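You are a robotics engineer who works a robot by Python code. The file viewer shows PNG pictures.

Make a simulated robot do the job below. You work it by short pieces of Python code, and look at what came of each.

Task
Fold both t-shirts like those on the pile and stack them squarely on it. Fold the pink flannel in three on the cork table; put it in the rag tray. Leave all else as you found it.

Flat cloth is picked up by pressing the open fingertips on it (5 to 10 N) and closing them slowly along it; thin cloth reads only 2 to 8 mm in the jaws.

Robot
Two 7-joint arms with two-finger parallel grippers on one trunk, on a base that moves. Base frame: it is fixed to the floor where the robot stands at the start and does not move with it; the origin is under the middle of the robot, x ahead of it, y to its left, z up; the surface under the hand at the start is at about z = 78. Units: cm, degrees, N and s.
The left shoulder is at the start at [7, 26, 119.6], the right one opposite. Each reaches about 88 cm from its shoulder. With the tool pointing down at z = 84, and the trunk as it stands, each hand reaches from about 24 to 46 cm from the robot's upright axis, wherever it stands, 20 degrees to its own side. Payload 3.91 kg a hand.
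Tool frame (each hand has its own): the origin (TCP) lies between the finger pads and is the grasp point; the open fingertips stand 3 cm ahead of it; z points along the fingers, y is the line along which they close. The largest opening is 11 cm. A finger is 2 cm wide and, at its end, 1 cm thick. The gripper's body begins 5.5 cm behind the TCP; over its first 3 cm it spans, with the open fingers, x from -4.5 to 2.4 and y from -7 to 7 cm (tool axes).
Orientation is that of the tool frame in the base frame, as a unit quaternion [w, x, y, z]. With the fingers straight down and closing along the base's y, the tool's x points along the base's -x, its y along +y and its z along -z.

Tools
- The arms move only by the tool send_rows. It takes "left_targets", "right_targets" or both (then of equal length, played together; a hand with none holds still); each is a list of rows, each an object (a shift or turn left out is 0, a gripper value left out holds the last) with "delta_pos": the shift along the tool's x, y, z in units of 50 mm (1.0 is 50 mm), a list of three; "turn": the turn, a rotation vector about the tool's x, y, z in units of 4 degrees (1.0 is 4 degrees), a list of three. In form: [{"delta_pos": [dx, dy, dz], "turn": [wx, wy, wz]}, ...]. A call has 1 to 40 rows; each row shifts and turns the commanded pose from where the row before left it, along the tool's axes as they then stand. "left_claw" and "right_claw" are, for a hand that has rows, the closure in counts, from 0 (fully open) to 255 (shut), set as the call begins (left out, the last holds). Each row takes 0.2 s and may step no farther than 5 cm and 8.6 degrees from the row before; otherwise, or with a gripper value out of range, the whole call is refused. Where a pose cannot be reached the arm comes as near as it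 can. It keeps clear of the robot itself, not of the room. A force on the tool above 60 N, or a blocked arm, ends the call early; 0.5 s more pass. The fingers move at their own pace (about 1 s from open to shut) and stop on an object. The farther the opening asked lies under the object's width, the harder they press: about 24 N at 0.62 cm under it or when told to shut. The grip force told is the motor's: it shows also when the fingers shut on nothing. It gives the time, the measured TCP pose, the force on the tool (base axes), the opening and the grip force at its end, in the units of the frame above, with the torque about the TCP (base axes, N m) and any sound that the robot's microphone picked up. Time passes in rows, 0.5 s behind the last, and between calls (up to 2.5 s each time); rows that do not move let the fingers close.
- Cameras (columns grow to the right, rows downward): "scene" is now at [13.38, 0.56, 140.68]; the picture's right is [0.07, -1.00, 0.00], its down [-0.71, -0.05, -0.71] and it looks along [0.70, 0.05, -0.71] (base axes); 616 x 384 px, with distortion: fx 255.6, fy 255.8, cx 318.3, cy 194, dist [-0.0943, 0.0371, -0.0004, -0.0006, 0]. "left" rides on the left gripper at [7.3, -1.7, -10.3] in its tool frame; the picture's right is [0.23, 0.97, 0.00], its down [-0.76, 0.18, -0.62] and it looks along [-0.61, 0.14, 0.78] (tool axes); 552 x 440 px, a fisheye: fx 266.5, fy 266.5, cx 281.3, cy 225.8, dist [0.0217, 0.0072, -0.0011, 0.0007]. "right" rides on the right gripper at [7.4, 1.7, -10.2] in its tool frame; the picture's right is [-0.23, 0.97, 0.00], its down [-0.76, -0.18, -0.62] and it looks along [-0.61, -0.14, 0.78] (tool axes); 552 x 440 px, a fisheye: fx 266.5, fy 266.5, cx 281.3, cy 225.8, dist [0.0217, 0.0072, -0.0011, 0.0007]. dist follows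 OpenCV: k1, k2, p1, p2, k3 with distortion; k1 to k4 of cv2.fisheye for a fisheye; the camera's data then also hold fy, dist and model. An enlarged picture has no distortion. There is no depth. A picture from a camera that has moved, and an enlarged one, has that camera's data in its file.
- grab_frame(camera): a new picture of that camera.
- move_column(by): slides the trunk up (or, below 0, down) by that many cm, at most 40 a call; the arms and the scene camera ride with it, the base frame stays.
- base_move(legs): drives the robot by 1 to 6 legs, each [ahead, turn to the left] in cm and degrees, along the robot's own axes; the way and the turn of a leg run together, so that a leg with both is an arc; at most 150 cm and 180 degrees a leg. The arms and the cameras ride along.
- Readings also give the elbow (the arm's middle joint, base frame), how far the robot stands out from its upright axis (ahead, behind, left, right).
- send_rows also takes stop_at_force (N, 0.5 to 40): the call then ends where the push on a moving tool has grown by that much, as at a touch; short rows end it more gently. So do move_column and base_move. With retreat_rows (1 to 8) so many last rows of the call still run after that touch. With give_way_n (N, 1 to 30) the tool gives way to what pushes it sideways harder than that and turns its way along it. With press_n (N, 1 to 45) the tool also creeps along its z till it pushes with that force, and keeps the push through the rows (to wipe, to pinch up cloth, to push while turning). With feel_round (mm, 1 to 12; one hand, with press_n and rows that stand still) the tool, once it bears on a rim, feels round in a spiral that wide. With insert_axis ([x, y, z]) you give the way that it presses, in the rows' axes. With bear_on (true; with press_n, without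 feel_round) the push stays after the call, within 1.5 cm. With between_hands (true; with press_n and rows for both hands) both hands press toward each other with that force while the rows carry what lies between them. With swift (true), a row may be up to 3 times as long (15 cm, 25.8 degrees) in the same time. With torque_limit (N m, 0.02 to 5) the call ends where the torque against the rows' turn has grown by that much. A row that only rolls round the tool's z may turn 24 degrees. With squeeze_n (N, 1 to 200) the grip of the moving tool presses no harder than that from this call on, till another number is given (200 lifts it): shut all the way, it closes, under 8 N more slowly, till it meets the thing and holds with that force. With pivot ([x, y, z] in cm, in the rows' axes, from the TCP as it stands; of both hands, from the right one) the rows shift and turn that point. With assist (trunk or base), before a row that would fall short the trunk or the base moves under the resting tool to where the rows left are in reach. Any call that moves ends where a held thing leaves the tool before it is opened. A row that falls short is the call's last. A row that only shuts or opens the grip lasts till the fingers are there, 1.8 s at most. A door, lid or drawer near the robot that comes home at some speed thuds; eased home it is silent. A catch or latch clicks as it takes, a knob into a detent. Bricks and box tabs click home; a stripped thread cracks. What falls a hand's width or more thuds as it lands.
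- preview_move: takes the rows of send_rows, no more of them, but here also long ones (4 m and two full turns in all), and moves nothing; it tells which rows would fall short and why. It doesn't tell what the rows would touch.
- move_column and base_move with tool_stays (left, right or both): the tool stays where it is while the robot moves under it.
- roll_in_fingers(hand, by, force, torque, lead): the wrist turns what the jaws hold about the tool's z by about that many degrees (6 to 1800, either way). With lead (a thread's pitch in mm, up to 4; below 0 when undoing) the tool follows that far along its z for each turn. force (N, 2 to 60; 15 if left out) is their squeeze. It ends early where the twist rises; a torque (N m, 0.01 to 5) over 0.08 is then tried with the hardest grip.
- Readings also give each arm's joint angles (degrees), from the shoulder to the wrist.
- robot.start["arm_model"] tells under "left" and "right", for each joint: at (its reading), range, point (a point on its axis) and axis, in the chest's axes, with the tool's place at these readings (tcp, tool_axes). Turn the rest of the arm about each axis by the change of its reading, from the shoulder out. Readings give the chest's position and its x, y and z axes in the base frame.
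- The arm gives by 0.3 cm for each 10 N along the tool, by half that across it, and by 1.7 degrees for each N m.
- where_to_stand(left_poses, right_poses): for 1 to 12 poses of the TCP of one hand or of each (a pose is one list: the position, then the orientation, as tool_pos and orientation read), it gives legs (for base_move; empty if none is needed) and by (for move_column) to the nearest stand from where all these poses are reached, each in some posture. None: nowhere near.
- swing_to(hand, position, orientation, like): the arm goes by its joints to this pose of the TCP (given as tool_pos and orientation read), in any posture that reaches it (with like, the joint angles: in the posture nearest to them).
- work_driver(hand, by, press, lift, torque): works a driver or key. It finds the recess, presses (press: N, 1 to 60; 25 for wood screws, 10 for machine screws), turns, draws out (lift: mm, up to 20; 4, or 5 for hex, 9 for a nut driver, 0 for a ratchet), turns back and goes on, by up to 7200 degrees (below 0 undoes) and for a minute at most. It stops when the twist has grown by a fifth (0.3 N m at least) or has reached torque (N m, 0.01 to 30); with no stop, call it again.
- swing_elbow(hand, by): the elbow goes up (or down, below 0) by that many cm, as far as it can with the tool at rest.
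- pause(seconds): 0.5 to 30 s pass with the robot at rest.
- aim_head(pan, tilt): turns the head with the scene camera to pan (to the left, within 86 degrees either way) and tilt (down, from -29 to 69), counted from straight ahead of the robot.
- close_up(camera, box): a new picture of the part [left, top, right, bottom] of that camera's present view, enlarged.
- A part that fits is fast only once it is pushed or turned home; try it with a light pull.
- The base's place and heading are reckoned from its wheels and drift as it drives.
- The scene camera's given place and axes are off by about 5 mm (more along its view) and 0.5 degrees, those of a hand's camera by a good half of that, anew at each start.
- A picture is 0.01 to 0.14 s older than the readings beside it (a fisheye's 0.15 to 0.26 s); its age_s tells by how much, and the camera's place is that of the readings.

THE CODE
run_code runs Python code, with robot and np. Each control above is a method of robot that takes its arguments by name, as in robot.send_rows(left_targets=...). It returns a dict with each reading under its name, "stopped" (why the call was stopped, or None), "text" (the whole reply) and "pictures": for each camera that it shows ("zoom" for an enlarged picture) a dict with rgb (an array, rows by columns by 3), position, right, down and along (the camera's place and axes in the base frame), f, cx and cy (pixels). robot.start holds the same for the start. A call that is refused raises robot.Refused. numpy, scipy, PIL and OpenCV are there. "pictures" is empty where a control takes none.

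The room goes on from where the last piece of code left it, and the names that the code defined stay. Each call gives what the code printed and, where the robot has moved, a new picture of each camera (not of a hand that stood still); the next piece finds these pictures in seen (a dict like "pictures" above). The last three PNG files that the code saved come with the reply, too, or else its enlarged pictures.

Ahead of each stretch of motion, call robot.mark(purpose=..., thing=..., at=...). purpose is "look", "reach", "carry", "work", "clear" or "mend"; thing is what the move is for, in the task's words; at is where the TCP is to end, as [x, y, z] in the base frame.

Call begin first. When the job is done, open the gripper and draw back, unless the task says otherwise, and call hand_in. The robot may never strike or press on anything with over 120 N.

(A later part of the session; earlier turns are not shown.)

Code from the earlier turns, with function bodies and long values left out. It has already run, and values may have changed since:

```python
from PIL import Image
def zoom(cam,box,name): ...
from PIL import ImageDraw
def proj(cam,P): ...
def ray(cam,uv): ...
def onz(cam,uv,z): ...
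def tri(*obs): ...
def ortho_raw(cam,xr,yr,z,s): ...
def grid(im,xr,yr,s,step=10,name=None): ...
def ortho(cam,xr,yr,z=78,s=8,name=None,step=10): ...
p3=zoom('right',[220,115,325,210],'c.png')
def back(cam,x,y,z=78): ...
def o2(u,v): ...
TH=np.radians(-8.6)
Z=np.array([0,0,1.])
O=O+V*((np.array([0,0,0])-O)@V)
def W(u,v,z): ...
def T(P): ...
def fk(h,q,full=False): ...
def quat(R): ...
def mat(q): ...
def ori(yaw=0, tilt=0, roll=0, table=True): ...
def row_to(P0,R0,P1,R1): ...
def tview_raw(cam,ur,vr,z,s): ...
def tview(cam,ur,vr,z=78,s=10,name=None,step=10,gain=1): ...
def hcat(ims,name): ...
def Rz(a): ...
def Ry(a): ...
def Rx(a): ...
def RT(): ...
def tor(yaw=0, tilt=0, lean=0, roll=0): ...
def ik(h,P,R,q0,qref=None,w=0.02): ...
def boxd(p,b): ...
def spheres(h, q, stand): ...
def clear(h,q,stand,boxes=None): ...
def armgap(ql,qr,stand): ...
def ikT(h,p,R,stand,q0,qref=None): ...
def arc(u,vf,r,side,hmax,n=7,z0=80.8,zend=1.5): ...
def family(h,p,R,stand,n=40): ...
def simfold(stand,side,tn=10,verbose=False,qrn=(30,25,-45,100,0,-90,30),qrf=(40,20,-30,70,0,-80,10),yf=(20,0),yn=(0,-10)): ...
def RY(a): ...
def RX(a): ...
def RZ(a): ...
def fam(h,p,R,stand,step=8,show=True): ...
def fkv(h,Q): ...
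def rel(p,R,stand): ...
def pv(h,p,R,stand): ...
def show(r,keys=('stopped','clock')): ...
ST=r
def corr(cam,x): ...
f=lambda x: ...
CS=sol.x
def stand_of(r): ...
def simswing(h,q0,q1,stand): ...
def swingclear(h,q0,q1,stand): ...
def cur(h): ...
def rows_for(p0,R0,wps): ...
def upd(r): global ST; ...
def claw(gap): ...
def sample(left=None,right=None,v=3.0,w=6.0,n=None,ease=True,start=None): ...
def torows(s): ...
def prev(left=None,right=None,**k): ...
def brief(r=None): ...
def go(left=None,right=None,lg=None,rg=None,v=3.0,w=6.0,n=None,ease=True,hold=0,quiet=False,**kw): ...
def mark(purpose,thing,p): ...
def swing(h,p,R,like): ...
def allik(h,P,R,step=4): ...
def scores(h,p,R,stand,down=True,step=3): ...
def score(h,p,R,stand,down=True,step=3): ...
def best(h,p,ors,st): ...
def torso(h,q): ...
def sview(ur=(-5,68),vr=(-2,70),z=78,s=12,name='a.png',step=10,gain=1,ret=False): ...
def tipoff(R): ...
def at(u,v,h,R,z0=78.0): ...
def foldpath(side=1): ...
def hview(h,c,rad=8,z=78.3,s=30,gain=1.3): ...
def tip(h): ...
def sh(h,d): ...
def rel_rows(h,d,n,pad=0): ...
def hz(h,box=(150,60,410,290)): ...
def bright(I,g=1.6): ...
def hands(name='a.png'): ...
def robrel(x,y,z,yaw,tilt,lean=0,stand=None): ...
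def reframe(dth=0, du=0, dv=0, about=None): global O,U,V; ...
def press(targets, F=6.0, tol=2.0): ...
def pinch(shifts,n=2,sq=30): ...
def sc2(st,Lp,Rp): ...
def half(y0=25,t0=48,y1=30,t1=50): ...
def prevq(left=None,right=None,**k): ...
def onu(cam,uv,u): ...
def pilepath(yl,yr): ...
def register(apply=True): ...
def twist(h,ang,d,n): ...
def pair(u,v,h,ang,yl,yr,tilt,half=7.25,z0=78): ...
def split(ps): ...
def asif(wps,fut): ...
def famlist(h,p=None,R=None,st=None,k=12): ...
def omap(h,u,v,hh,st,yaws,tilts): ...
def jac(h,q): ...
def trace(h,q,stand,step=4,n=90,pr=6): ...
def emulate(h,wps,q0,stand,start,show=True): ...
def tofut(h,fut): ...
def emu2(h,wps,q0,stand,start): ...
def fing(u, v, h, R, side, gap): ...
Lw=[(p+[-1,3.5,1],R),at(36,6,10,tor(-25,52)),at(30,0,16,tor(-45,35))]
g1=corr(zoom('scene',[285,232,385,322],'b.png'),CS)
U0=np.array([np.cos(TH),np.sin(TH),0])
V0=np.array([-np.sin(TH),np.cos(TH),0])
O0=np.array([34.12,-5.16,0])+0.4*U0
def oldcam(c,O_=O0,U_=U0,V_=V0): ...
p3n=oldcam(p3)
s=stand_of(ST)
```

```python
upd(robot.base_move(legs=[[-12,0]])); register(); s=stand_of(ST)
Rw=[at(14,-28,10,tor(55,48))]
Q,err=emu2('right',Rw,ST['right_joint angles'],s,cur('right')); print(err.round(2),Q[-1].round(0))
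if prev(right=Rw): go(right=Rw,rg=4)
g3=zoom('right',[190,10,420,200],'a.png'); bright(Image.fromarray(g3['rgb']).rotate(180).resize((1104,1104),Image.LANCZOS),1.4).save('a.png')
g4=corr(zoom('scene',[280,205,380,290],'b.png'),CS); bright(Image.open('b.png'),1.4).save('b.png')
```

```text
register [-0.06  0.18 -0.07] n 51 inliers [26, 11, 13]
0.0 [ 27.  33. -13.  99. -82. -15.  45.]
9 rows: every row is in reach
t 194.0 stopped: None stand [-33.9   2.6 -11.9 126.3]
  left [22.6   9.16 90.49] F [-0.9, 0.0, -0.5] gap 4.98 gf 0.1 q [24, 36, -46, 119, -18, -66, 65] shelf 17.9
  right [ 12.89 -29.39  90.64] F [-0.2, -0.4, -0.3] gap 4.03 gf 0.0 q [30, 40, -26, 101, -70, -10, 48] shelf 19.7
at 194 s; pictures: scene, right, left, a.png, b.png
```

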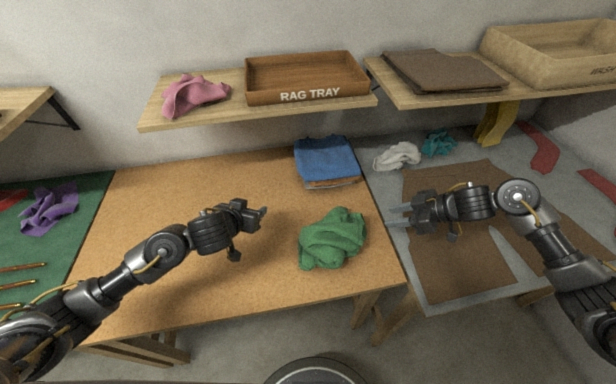

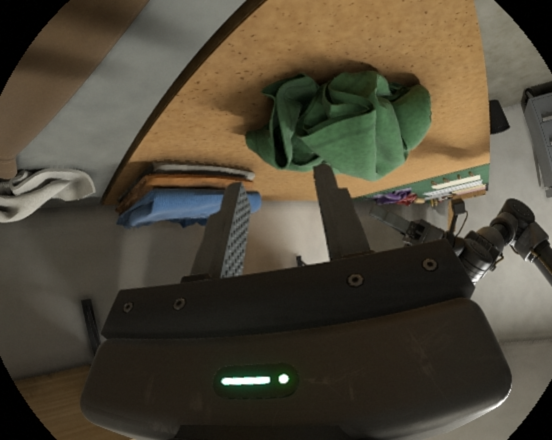

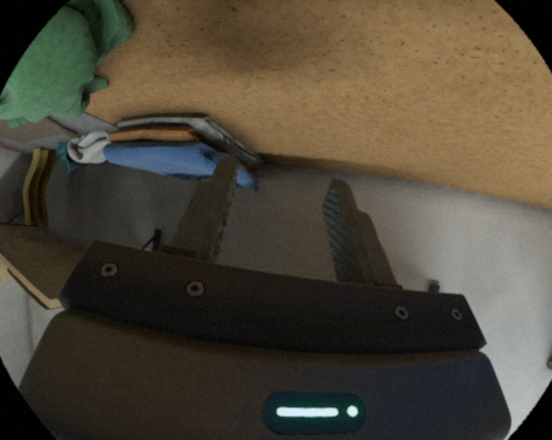

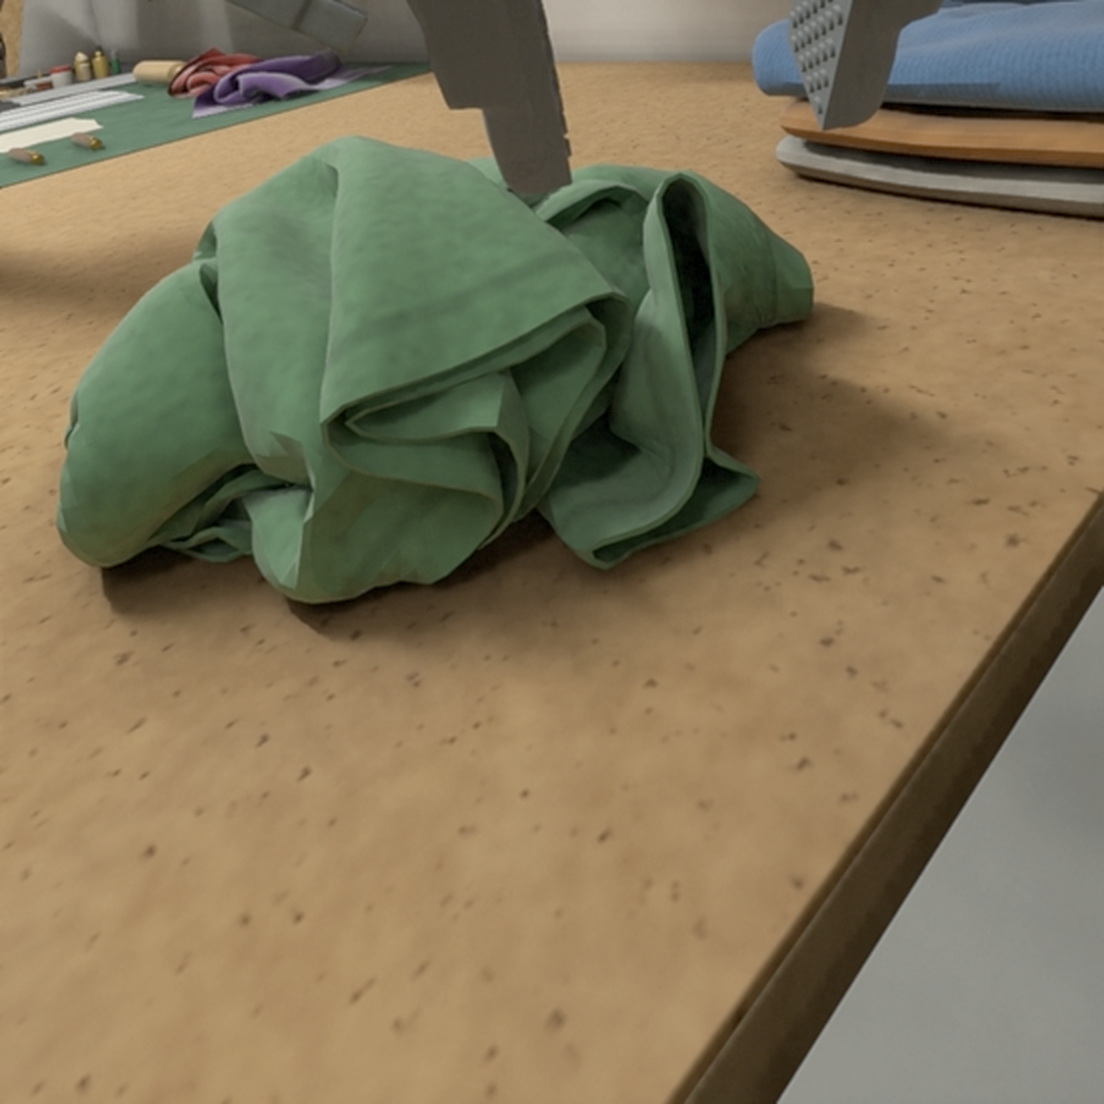

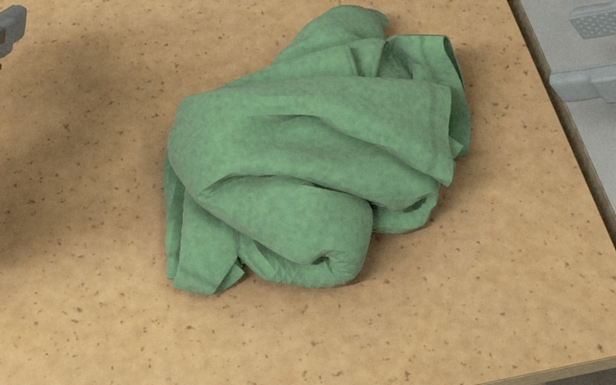

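```python
s=stand_of(ST)
Lw=[at(7,5,8,tor(-50,50))]
Q,err=emu2('left',Lw,ST['left_joint angles'],s,cur('left')); print(err.round(2),Q[-1].round(0))
if prev(Lw): go(Lw,lg=4)
g5=zoom('left',[140,20,400,220],'a.png'); bright(Image.fromarray(g5['rgb']).rotate(180).resize((1104,1104),Image.LANCZOS),1.6).save('a.png')
```

```text
0.0 [ 10.  41. -52. 135. -15. -59.  49.]
7 rows: every row is in reach
t 196.1 stopped: None stand [-33.9   2.5 -11.9 126.2]
  left [ 5.86  6.35 88.54] F [-0.7, 0.1, -0.5] gap 3.98 gf 0.0 q [10, 41, -53, 135, -13, -59, 48] shelf 30.0
  right [ 12.89 -29.41  90.66] F [-0.4, 0.0, 0.0] gap 4.03 gf 0.0 q [30, 40, -26, 101, -70, -10, 48] shelf 19.6
at 196 s; pictures: scene, left, a.png
```

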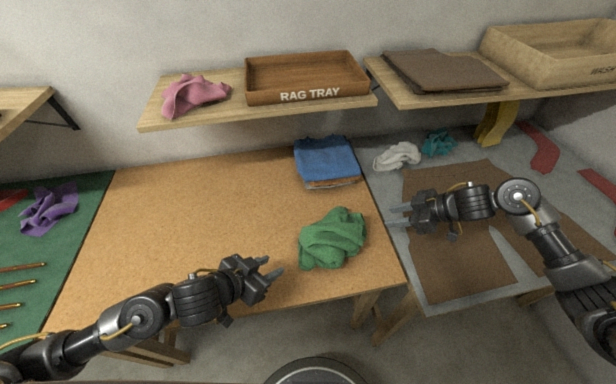

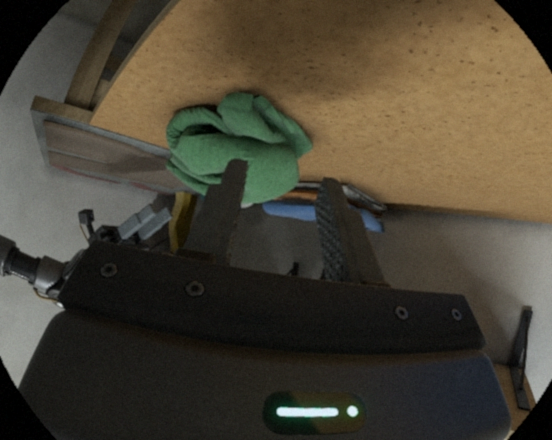

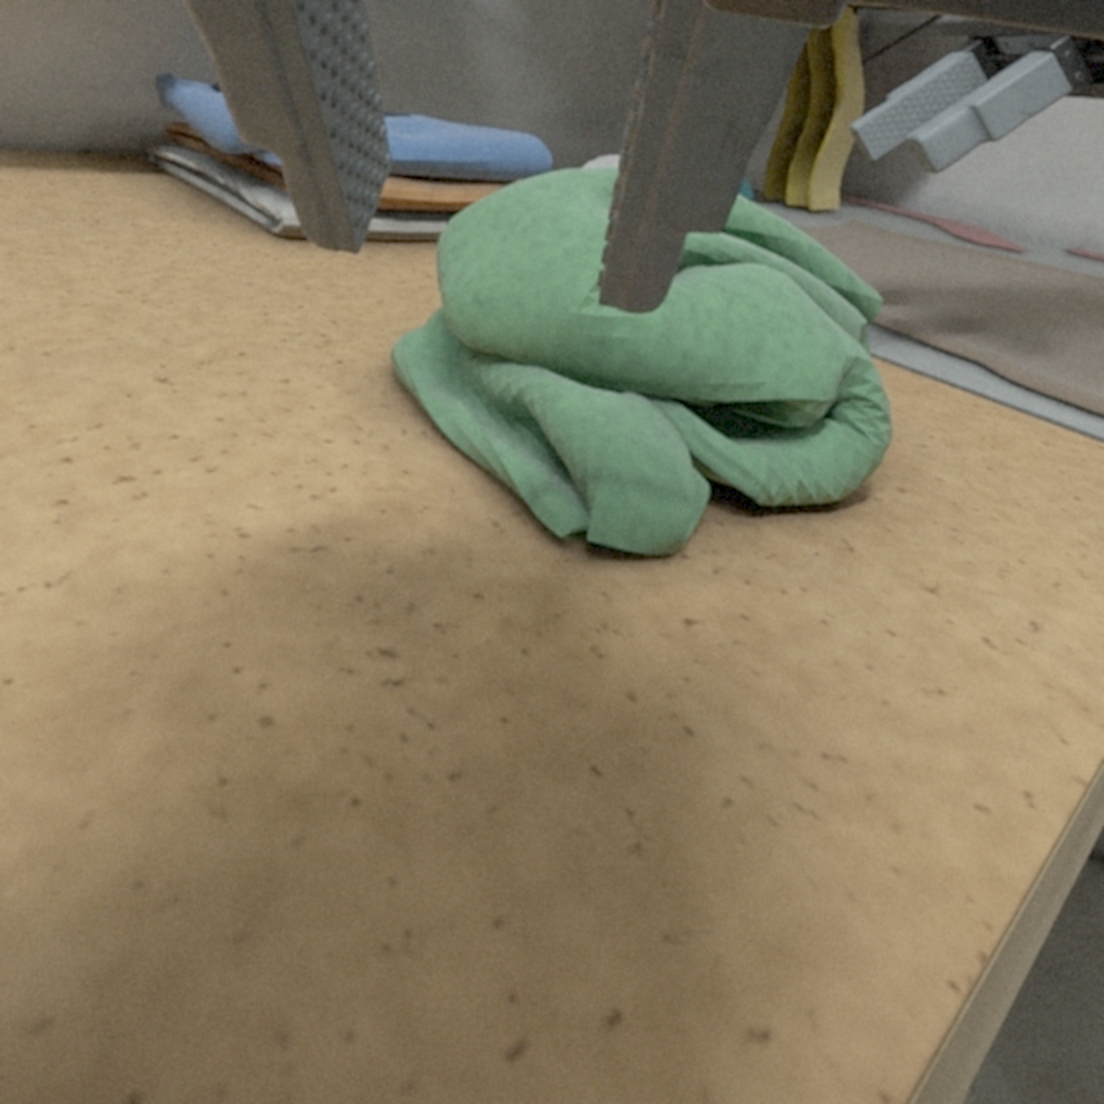

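```python
def unrot(c,x,y):
    H,Wd=c['rgb'].shape[:2]; return (Wd-1-x*Wd/1104,H-1-y*H/1104)
print(g3['rgb'].shape,g5['rgb'].shape)
for n,o in dict(Rtop=[(g3,unrot(g3,680,175)),(g4,(445,37))],Rb1=[(g3,unrot(g3,600,567)),(g4,(468,153))],hemfold=[(g3,unrot(g3,325,425)),(g4,(450,185))],L1=[(g5,unrot(g5,590,540)),(g4,(175,285))],L2=[(g5,unrot(g5,665,553)),(g4,(213,293))],L0=[(g5,unrot(g5,565,537)),(g4,(168,278))],Ltop=[(g5,unrot(g5,640,400)),(g4,(215,235))]).items():
    P,e=tri(*o); print(n,T(P),e)
print(T(onz(g3,unrot(g3,760,485),78.5)),T(onz(g3,unrot(g3,710,450),79.5)))
sview((0,35),(-32,6),z=79.5,s=24,step=5,gain=1.3)
```

```text
(552, 552, 3) (552, 552, 3)
Rtop [ 18.94 -21.93  85.67] [0.0, 0.0]
Rb1 [ 13.97 -22.94  78.97] [0.12, 0.12]
hemfold [ 10.12 -19.81  82.99] [0.29, 0.29]
L1 [ 8.82 -2.07 78.18] [0.03, 0.03]
L2 [ 8.06 -4.35 77.66] [0.03, 0.03]
L0 [ 9.38 -1.72 78.07] [0.01, 0.01]
Ltop [10.27 -4.99 80.85] [0.09, 0.09]
[ 18.4  -23.47  78.5 ] [ 17.71 -22.72  79.5 ]
at 196 s; pictures: a.png
```

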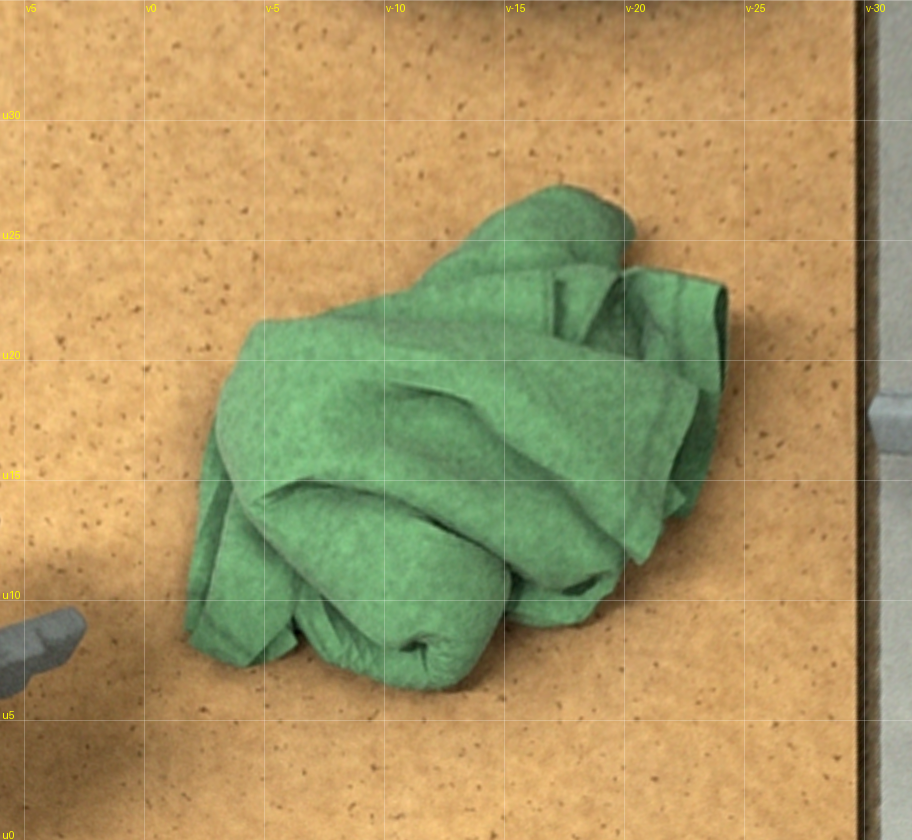

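```python
Rl=tor(-20,42,-4); Rr_=tor(82,32)
Lw=[at(9.9,-2.2,4.5,Rl)]; Rw=[at(15.6,-24.5,6,Rr_)]
for h,w in (('left',Lw+[at(9.9,-2.2,0.3,Rl)]),('right',Rw+[at(15.6,-22.4,0.3,Rr_)])):
    Q,err=emu2(h,w,ST[h+'_joint angles'],s,cur(h)); print(err.round(2),Q[-1].round(0),torso(h,Q[-1]))
if prev(Lw+[at(9.9,-2.2,0.3,Rl)],Rw+[at(15.6,-22.4,0.3,Rr_)]):
    go(Lw,Rw,lg=3.4,rg=4,v=2.5)
def marks(h,pts,box=(160,20,400,240),g=1.5,size=800):
    c=robot.close_up(camera=h,box=list(box))['pictures']['zoom']; I=bright(Image.fromarray(c['rgb']),g); d=ImageDraw.Draw(I)
    for p in pts:
        x,y=proj(c,W(*p)); d.ellipse([x-3,y-3,x+3,y+3],outline='red',width=2)
    return I.rotate(180).resize((size,int(size*I.height/I.width)),Image.LANCZOS)
def fpts(u,v,z,R,gap): return [np.array([u,v,z])+R[:,1]*sg*gap/2 for sg in (-1,1)]
hcat([marks('left',fpts(9.9,-2.2,78.3,Rl,3.4)),marks('right',fpts(15.6,-22.4,78.3,Rr_,4))],'a.png')
```

```text
0.73 [ -1.  -0. -51. 112.  63. -61. -24.] 1.9999526213307517
0.0 [ 48.  26. -51.  72. -77. -11.  23.] 7.911987046656792
9 rows: every row is in reach
t 198.0 stopped: None stand [-33.9   2.6 -11.9 126.2]
  left [ 8.22 -0.35 85.73] F [-0.8, 0.2, -0.3] gap 3.38 gf 0.1 q [-3, -8, -45, 122, 75, -65, -52] shelf 31.3
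  right [ 15.32 -25.66  87.18] F [-0.8, -0.3, -0.1] gap 4.03 gf 0.0 q [58, 35, -64, 83, -72, 0, 36] shelf 14.7
at 198 s; pictures: scene, right, left, a.png
```

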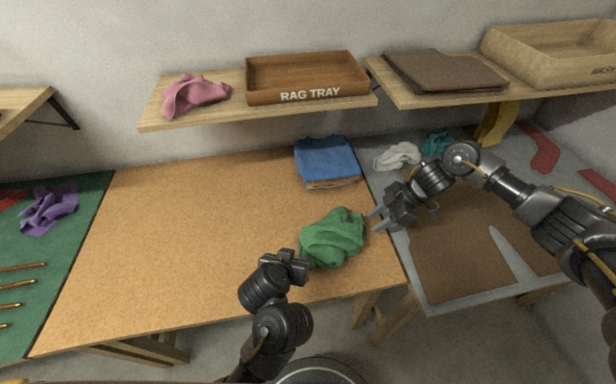

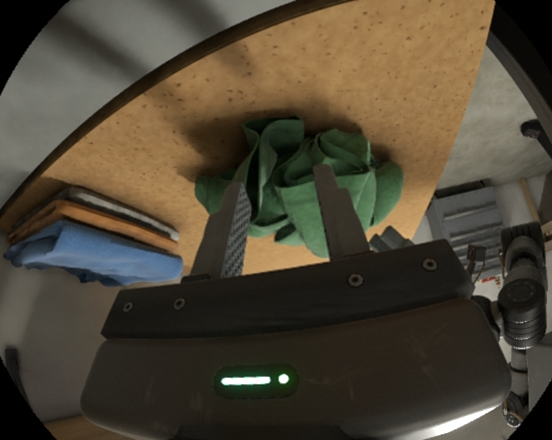

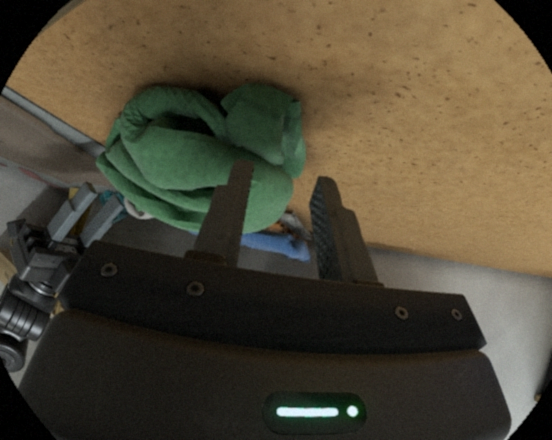

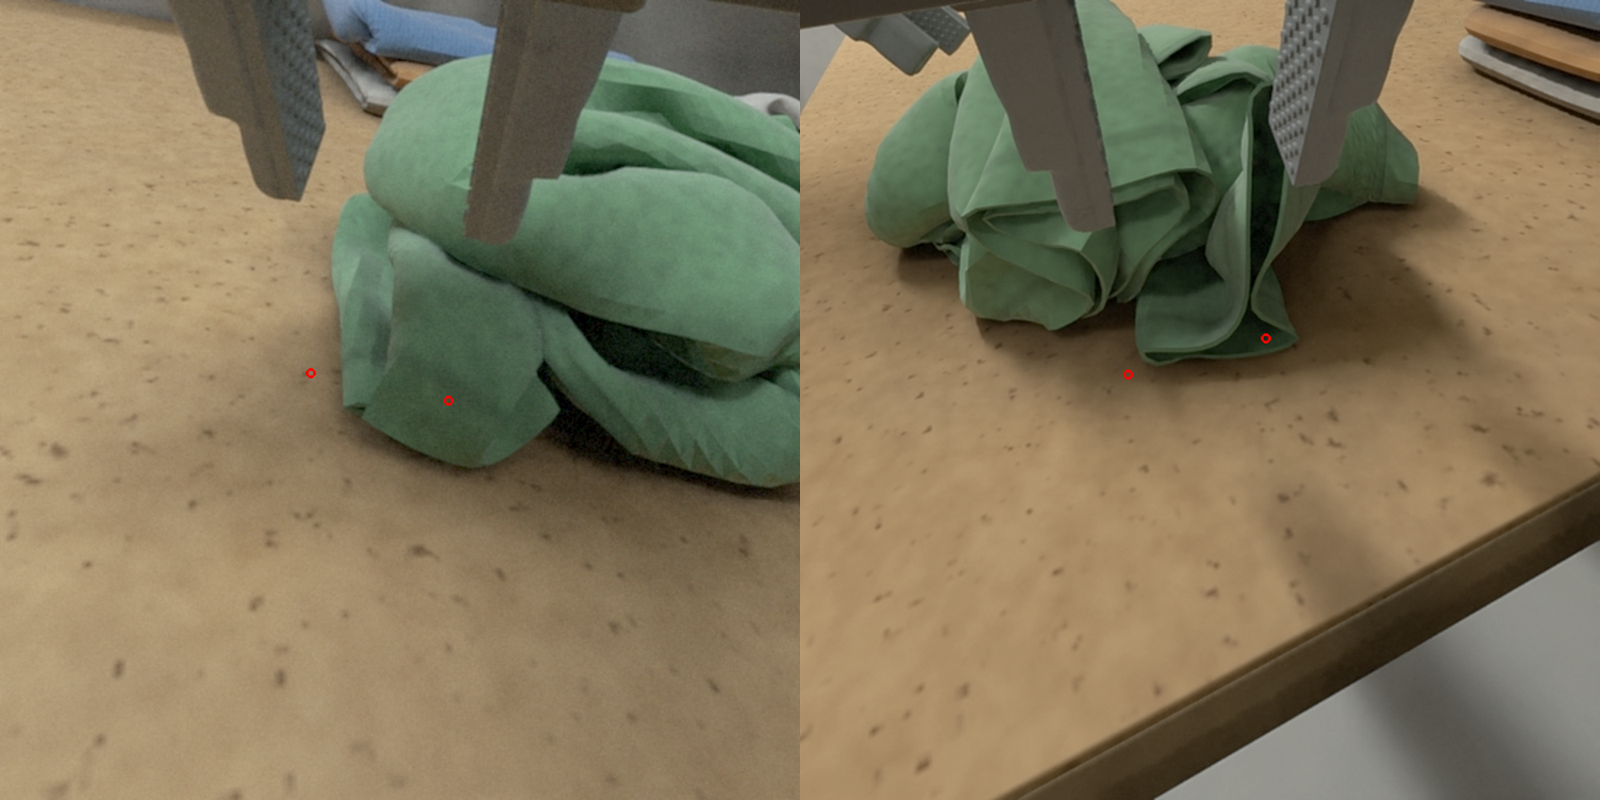

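```python
go([at(10.0,-2.3,2,Rl)],[at(15.0,-22.8,2.2,Rr_)],rg=3.1,v=1.5,quiet=True)
press({'left':(10.3,-2.4,78.3,Rl),'right':(15.1,-21.6,78.25,Rr_)})
mark('work','green t-shirt, spread it out',(10,-12,125))
pinch({'left':-cur('left')[1][:,1]*0.6,'right':np.zeros(3)})
hands()
```

```text
pressed {'left': ([10.28, -2.48, 78.42], [-0.8, 0.6, 5.9]), 'right': ([15.06, -21.57, 78.29], [-1.2, -0.3, 4.6])}
t 202.7 stopped: None stand [-34.    2.6 -11.9 126.2]
  left [ 8.73 -2.34 81.26] F [-1.8, -2.0, 5.2] gap 0.38 gf 23.9 q [-4, -6, -45, 111, 59, -59, -28] shelf 33.8
  right [ 14.98 -22.51  81.28] F [0.4, 0.6, 3.8] gap 0.4 gf 4.3 q [54, 30, -67, 77, -67, -3, 30] shelf 15.5
at 203 s; pictures: scene, right, left, a.png
```

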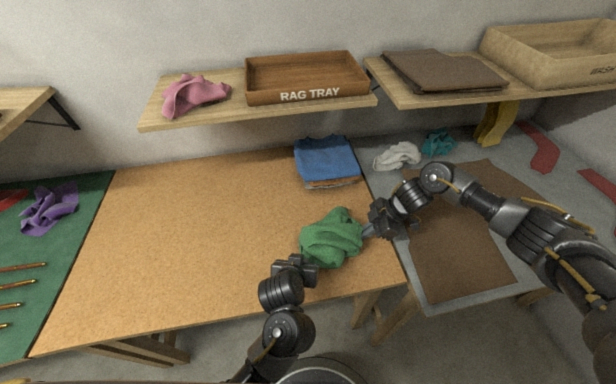

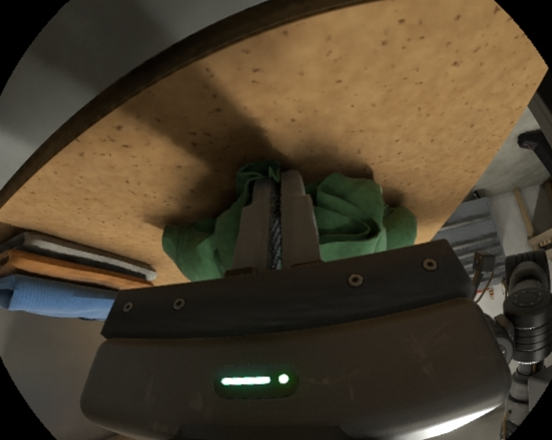

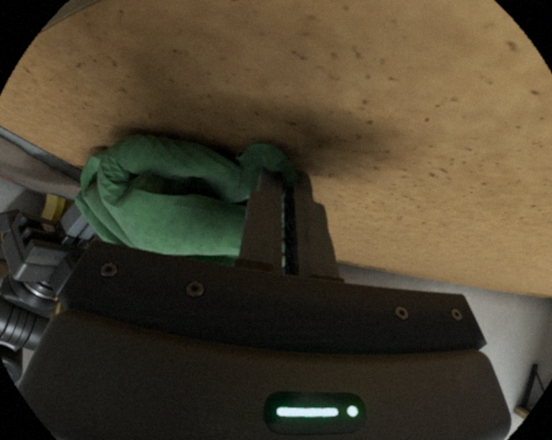

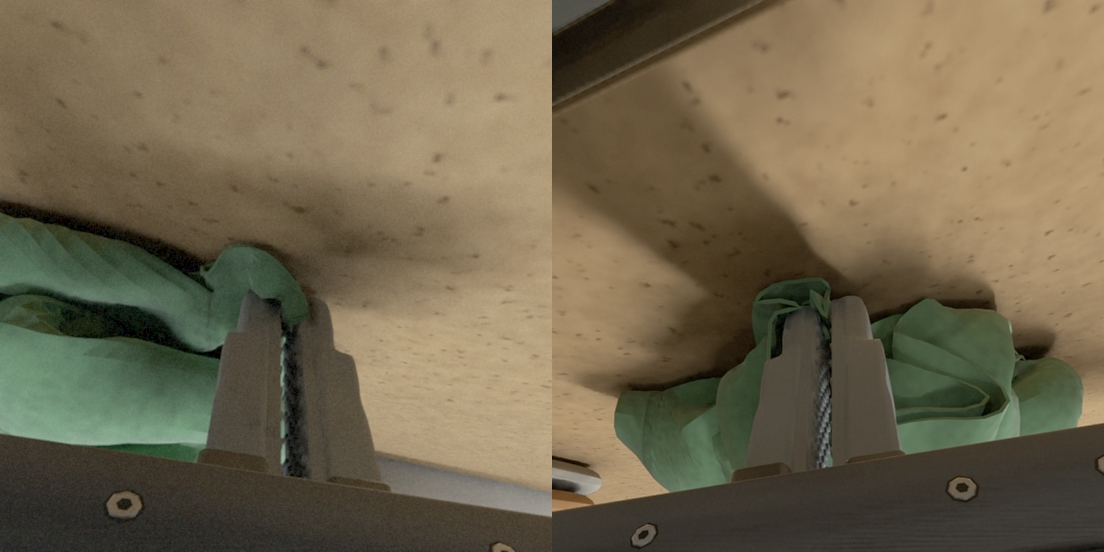

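```python
s=stand_of(ST)
def rr(x,y,z,yaw,tilt,lean=0): 
    p,R=robrel(x,y,z,yaw,tilt,lean); return p,R
def chk(Lw,Rw,st=None,v=3):
    st=st or stand_of(ST)
    for h,w in (('left',Lw),('right',Rw)):
        if w:
            Q,err=emu2(h,w,ST[h+'_joint angles'],st,cur(h)); print(' ',h,'err',round(err,2),'end',Q[-1].round(0),'shelf',round(min(clear(h,q,st) for q in Q),1),'elbow z',round(fk(h,Q[-1],True)[2][3][2]+st[3]))
    t=prevq(Lw,Rw,v=v); print(' ',t[:260]); return t.startswith('every')
print(Rz(-s[2])@(cur('left')[0]-[s[0],s[1],0]),Rz(-s[2])@(cur('right')[0]-[s[0],s[1],0]))
Lw=[rr(48,10,90,-15,50),rr(54,18,103,-25,68),rr(56,22,116,-25,82)]
Rw=[rr(54,-16,90,70,45),rr(55,-20,103,40,66),rr(56,-22,116,25,82)]
chk(Lw,Rw)
```

```text
[42.82  4.01 81.26] [ 53.09 -14.44  81.28]
  left err 0.85 end [ 29.  30.  -2. 134. -61. -46.  81.] shelf 10.4 elbow z 99
  right err 0.0 end [ 37.  51. -31. 134. -28. -46.  79.] shelf 15.8 elbow z 108
  every row is in reach
at 203 s; pictures: scene
```

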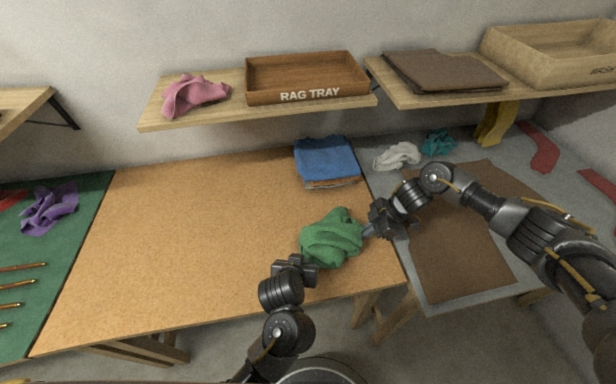

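```python
go(Lw[:2],Rw[:2],v=2.5)
zoom('scene',[180,110,460,330],'a.png');
```

```text
t 206.3 stopped: None stand [-33.9   2.6 -11.9 126.2]
  left [ 22.7    8.99 102.7 ] F [-1.4, -0.6, -1.1] gap 0.38 gf 23.7 q [18, 24, -10, 130, -55, -54, 67] shelf 12.4
  right [ 15.74 -28.27 102.8 ] F [-0.3, 0.0, -0.4] gap 0.35 gf 4.1 q [33, 51, -38, 124, -36, -29, 73] shelf 17.4
at 206 s; pictures: scene, right, left, a.png
```

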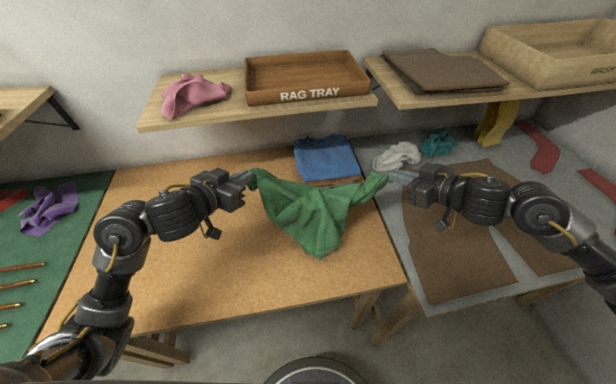

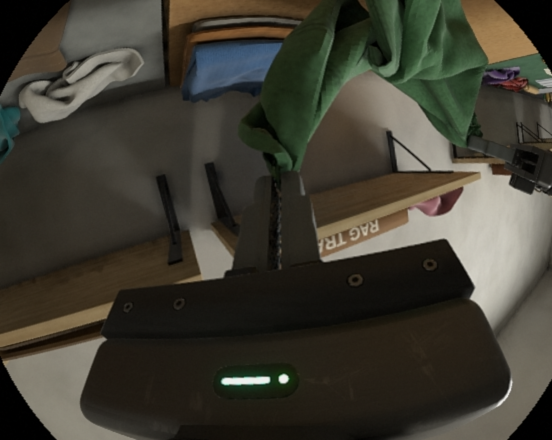

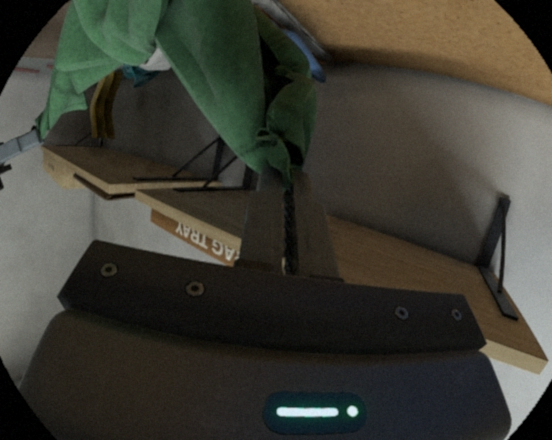

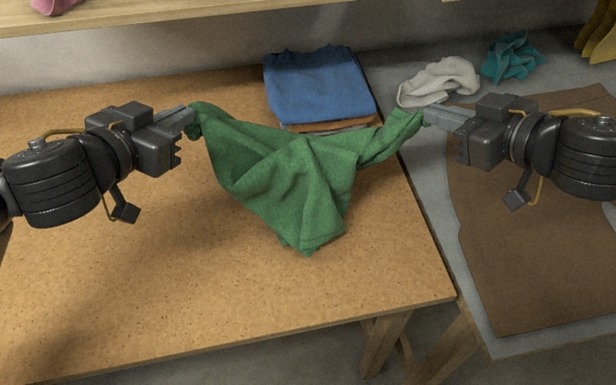

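```python
upd(robot.send_rows(right_targets=[{}]*3,right_claw=255,squeeze_n=200)); brief()
a=zoom('scene',[235,155,400,270],'a.png'); bright(Image.open('a.png'),1.4).resize((1232,858)).save('a.png')
hcat([marks('left',[],(0,0,340,230),1.7),marks('right',[],(220,0,552,230))],'b.png')
```

```text
t 207.5 stopped: None stand [-33.9   2.6 -11.9 126.2]
  left [ 22.69   8.97 102.7 ] F [-1.2, -0.6, -1.0] gap 0.38 gf 23.9 q [18, 24, -10, 130, -55, -54, 67] shelf 12.4
  right [ 15.73 -28.27 102.78] F [-0.2, -0.2, -0.3] gap 0.35 gf 3.4 q [33, 51, -38, 124, -36, -29, 73] shelf 17.4
at 208 s; pictures: scene, a.png, b.png
```

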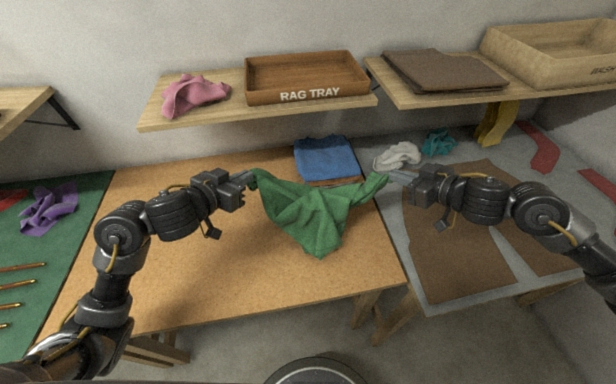

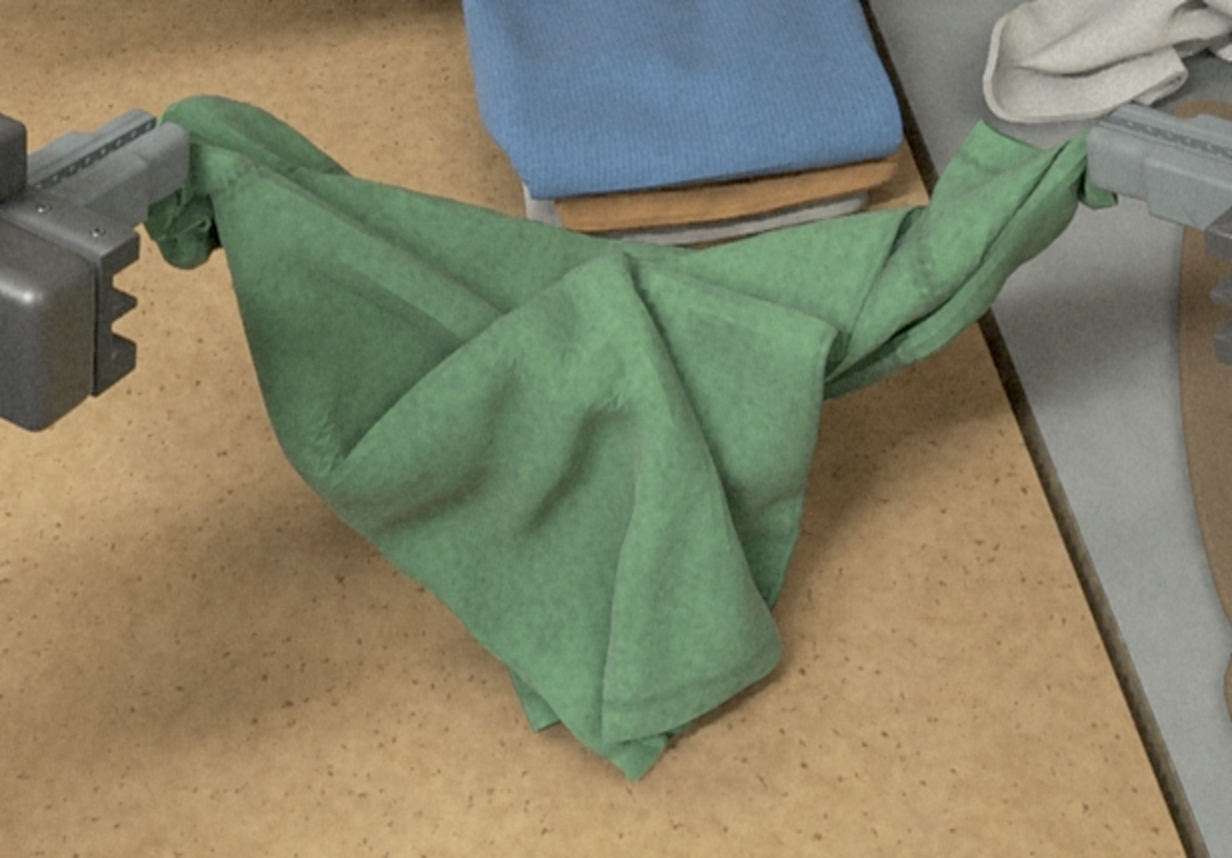

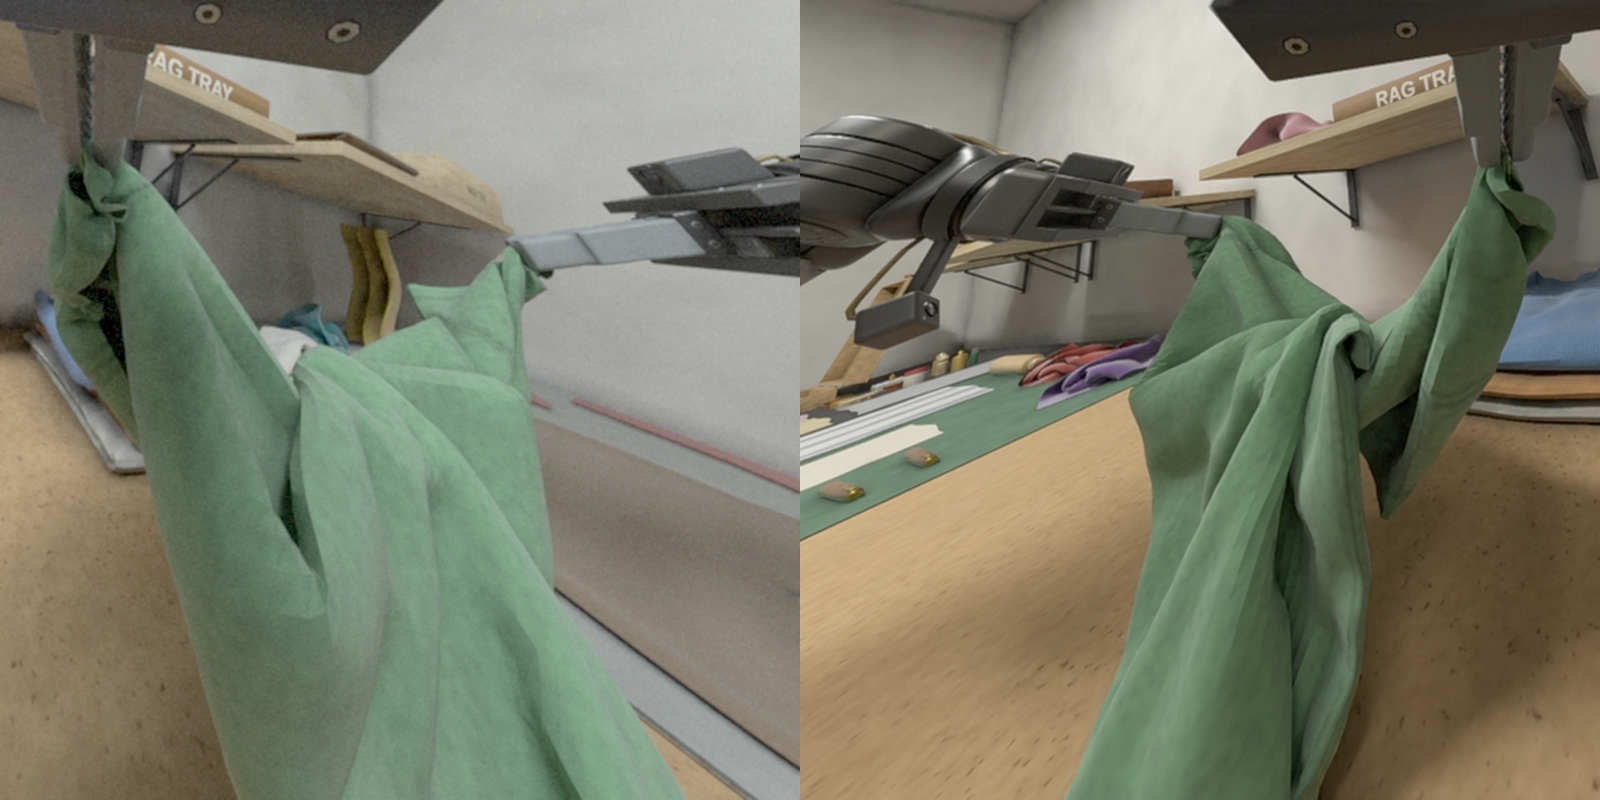

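```python
Lw=[rr(56,23,116,-25,82)]; Rw=[rr(56,-22,112,25,82)]
if chk(Lw,Rw): go(Lw,Rw,v=2.5)
a=zoom('scene',[200,110,440,280],'a.png'); bright(Image.open('a.png'),1.4).resize((1232,872)).save('a.png')
hcat([marks('left',[],(0,0,340,230),1.7),marks('right',[],(220,0,552,230))],'b.png')
```

```text
left err 0.0 end [ 29.  34.  -3. 134. -58. -44.  81.] shelf 10.5 elbow z 100
  right err 0.0 end [ 27.  48. -29. 132. -19. -43.  66.] shelf 16.6 elbow z 104
  every row is in reach
t 209.9 stopped: None stand [-33.9   2.6 -11.9 126.2]
  left [ 25.6   13.49 115.96] F [-1.5, -0.6, -0.9] gap 0.38 gf 23.9 q [28, 33, -3, 134, -57, -44, 80] shelf 10.5
  right [ 16.36 -30.54 112.01] F [-0.1, -0.1, -0.4] gap 0.37 gf 3.2 q [28, 48, -30, 132, -18, -43, 66] shelf 16.6
at 211 s; pictures: scene, right, left, a.png, b.png
```

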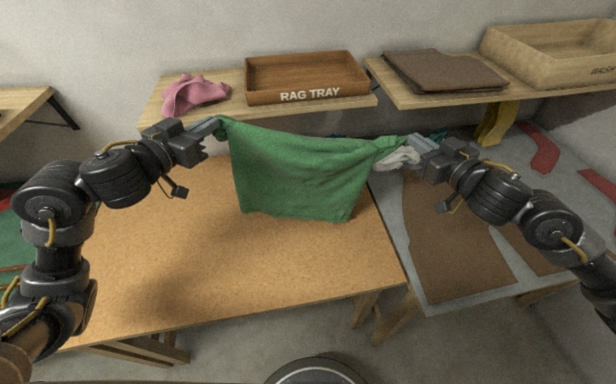

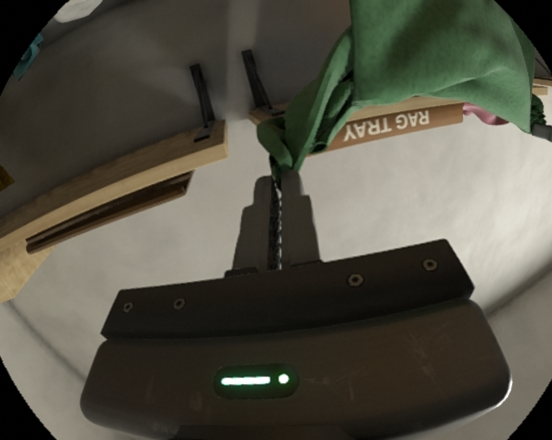

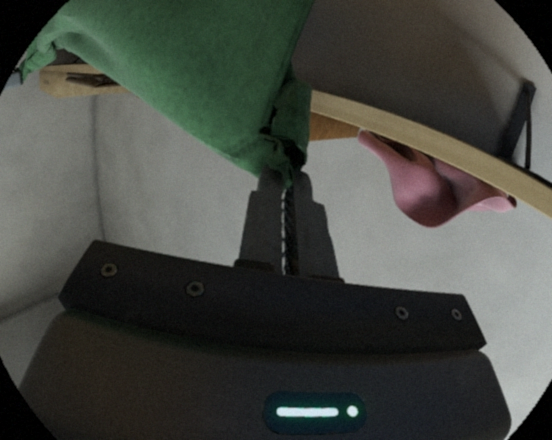

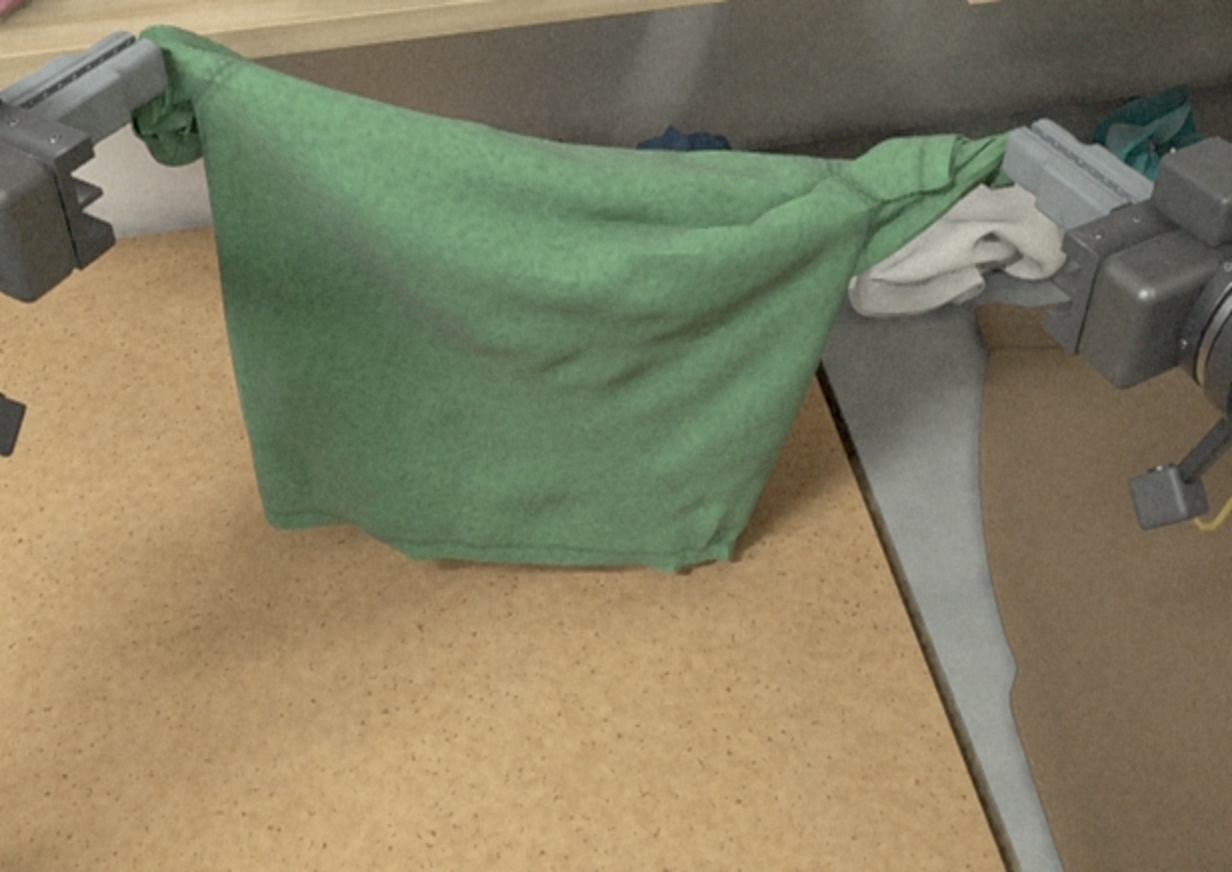

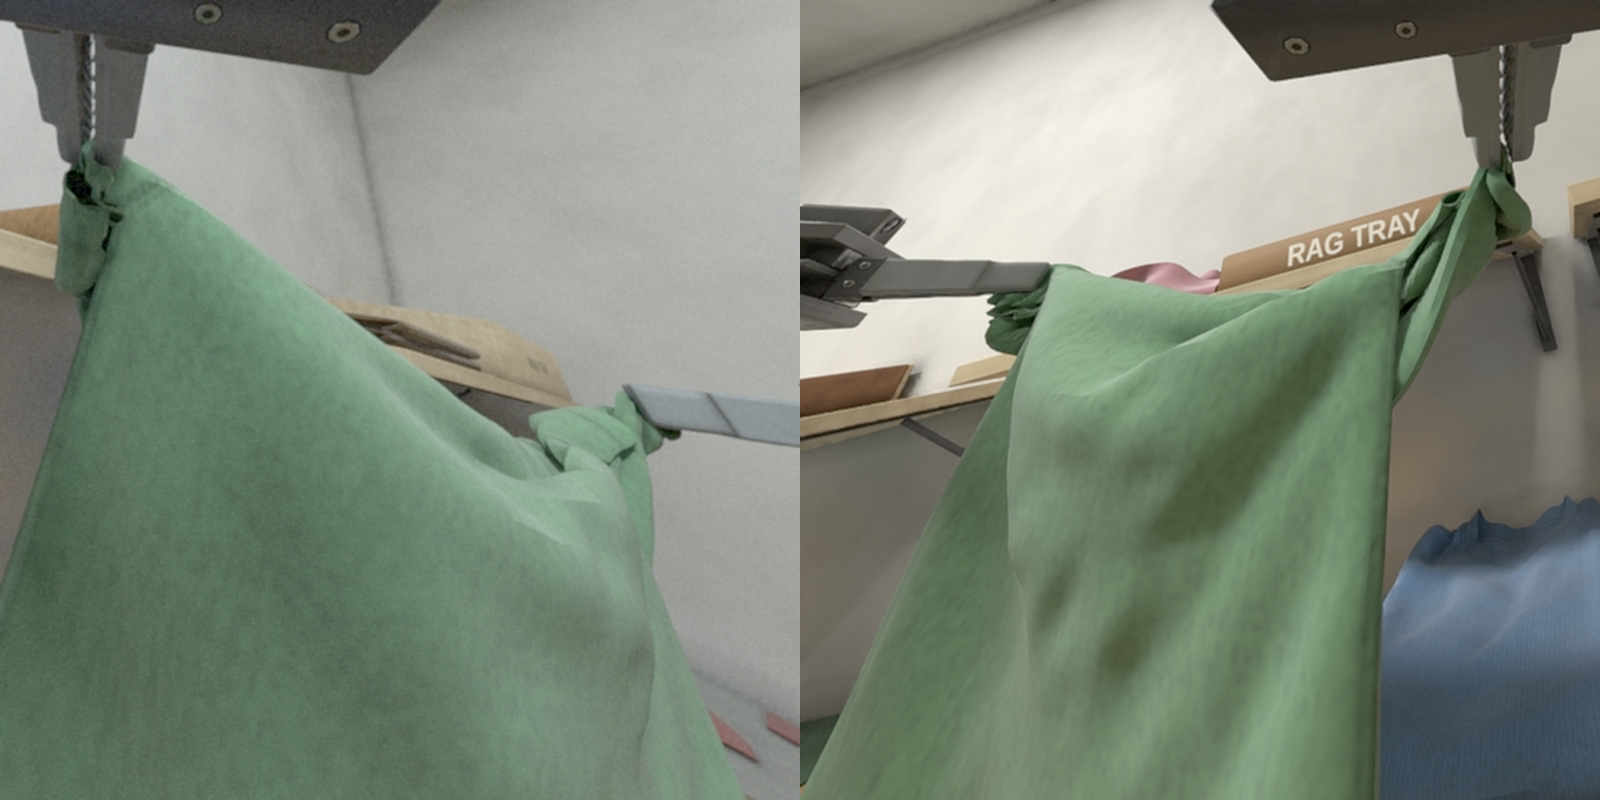

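```python
def legs_to(u,v,hd,reverse=False):
    s=stand_of(ST); d=np.array([u-s[0],v-s[1]]); a=np.degrees(np.arctan2(d[1],d[0])); L=float(np.linalg.norm(d))
    if reverse: a+=180; L=-L
    wrap=lambda x: float((x+180)%360-180)
    return [[0,wrap(a-s[2])],[L,0],[0,wrap(hd-a)]]
mark('carry','green t-shirt, to the free table',(36,32,85))
upd(robot.move_column(by=7))
lg=legs_to(-37,31,0); print(lg)
upd(robot.base_move(legs=lg)); register(); brief()
a=zoom('scene',[180,100,440,300],'a.png'); bright(Image.open('a.png'),1.4).save('a.png')
```

```text
[[0, 108.18492222742492], [28.625837797292135, 0], [0, -96.29592988896641]]
register [ 0.17 -0.52 -0.15] n 50 inliers [29, 9, 5]
t 223.9 stopped: None stand [-37.3  30.6   0.2 133.2]
  left [ 18.59  53.83 123.01] F [-1.3, -1.0, -0.6] gap 0.34 gf 24.7 q [29, 34, -4, 134, -57, -44, 81] shelf 16.0
  right [ 18.77   8.87 119.04] F [-0.4, -0.2, -0.1] gap 0.35 gf 3.2 q [28, 48, -30, 132, -18, -44, 66] shelf 18.2
at 225 s; pictures: scene, right, left, a.png
```

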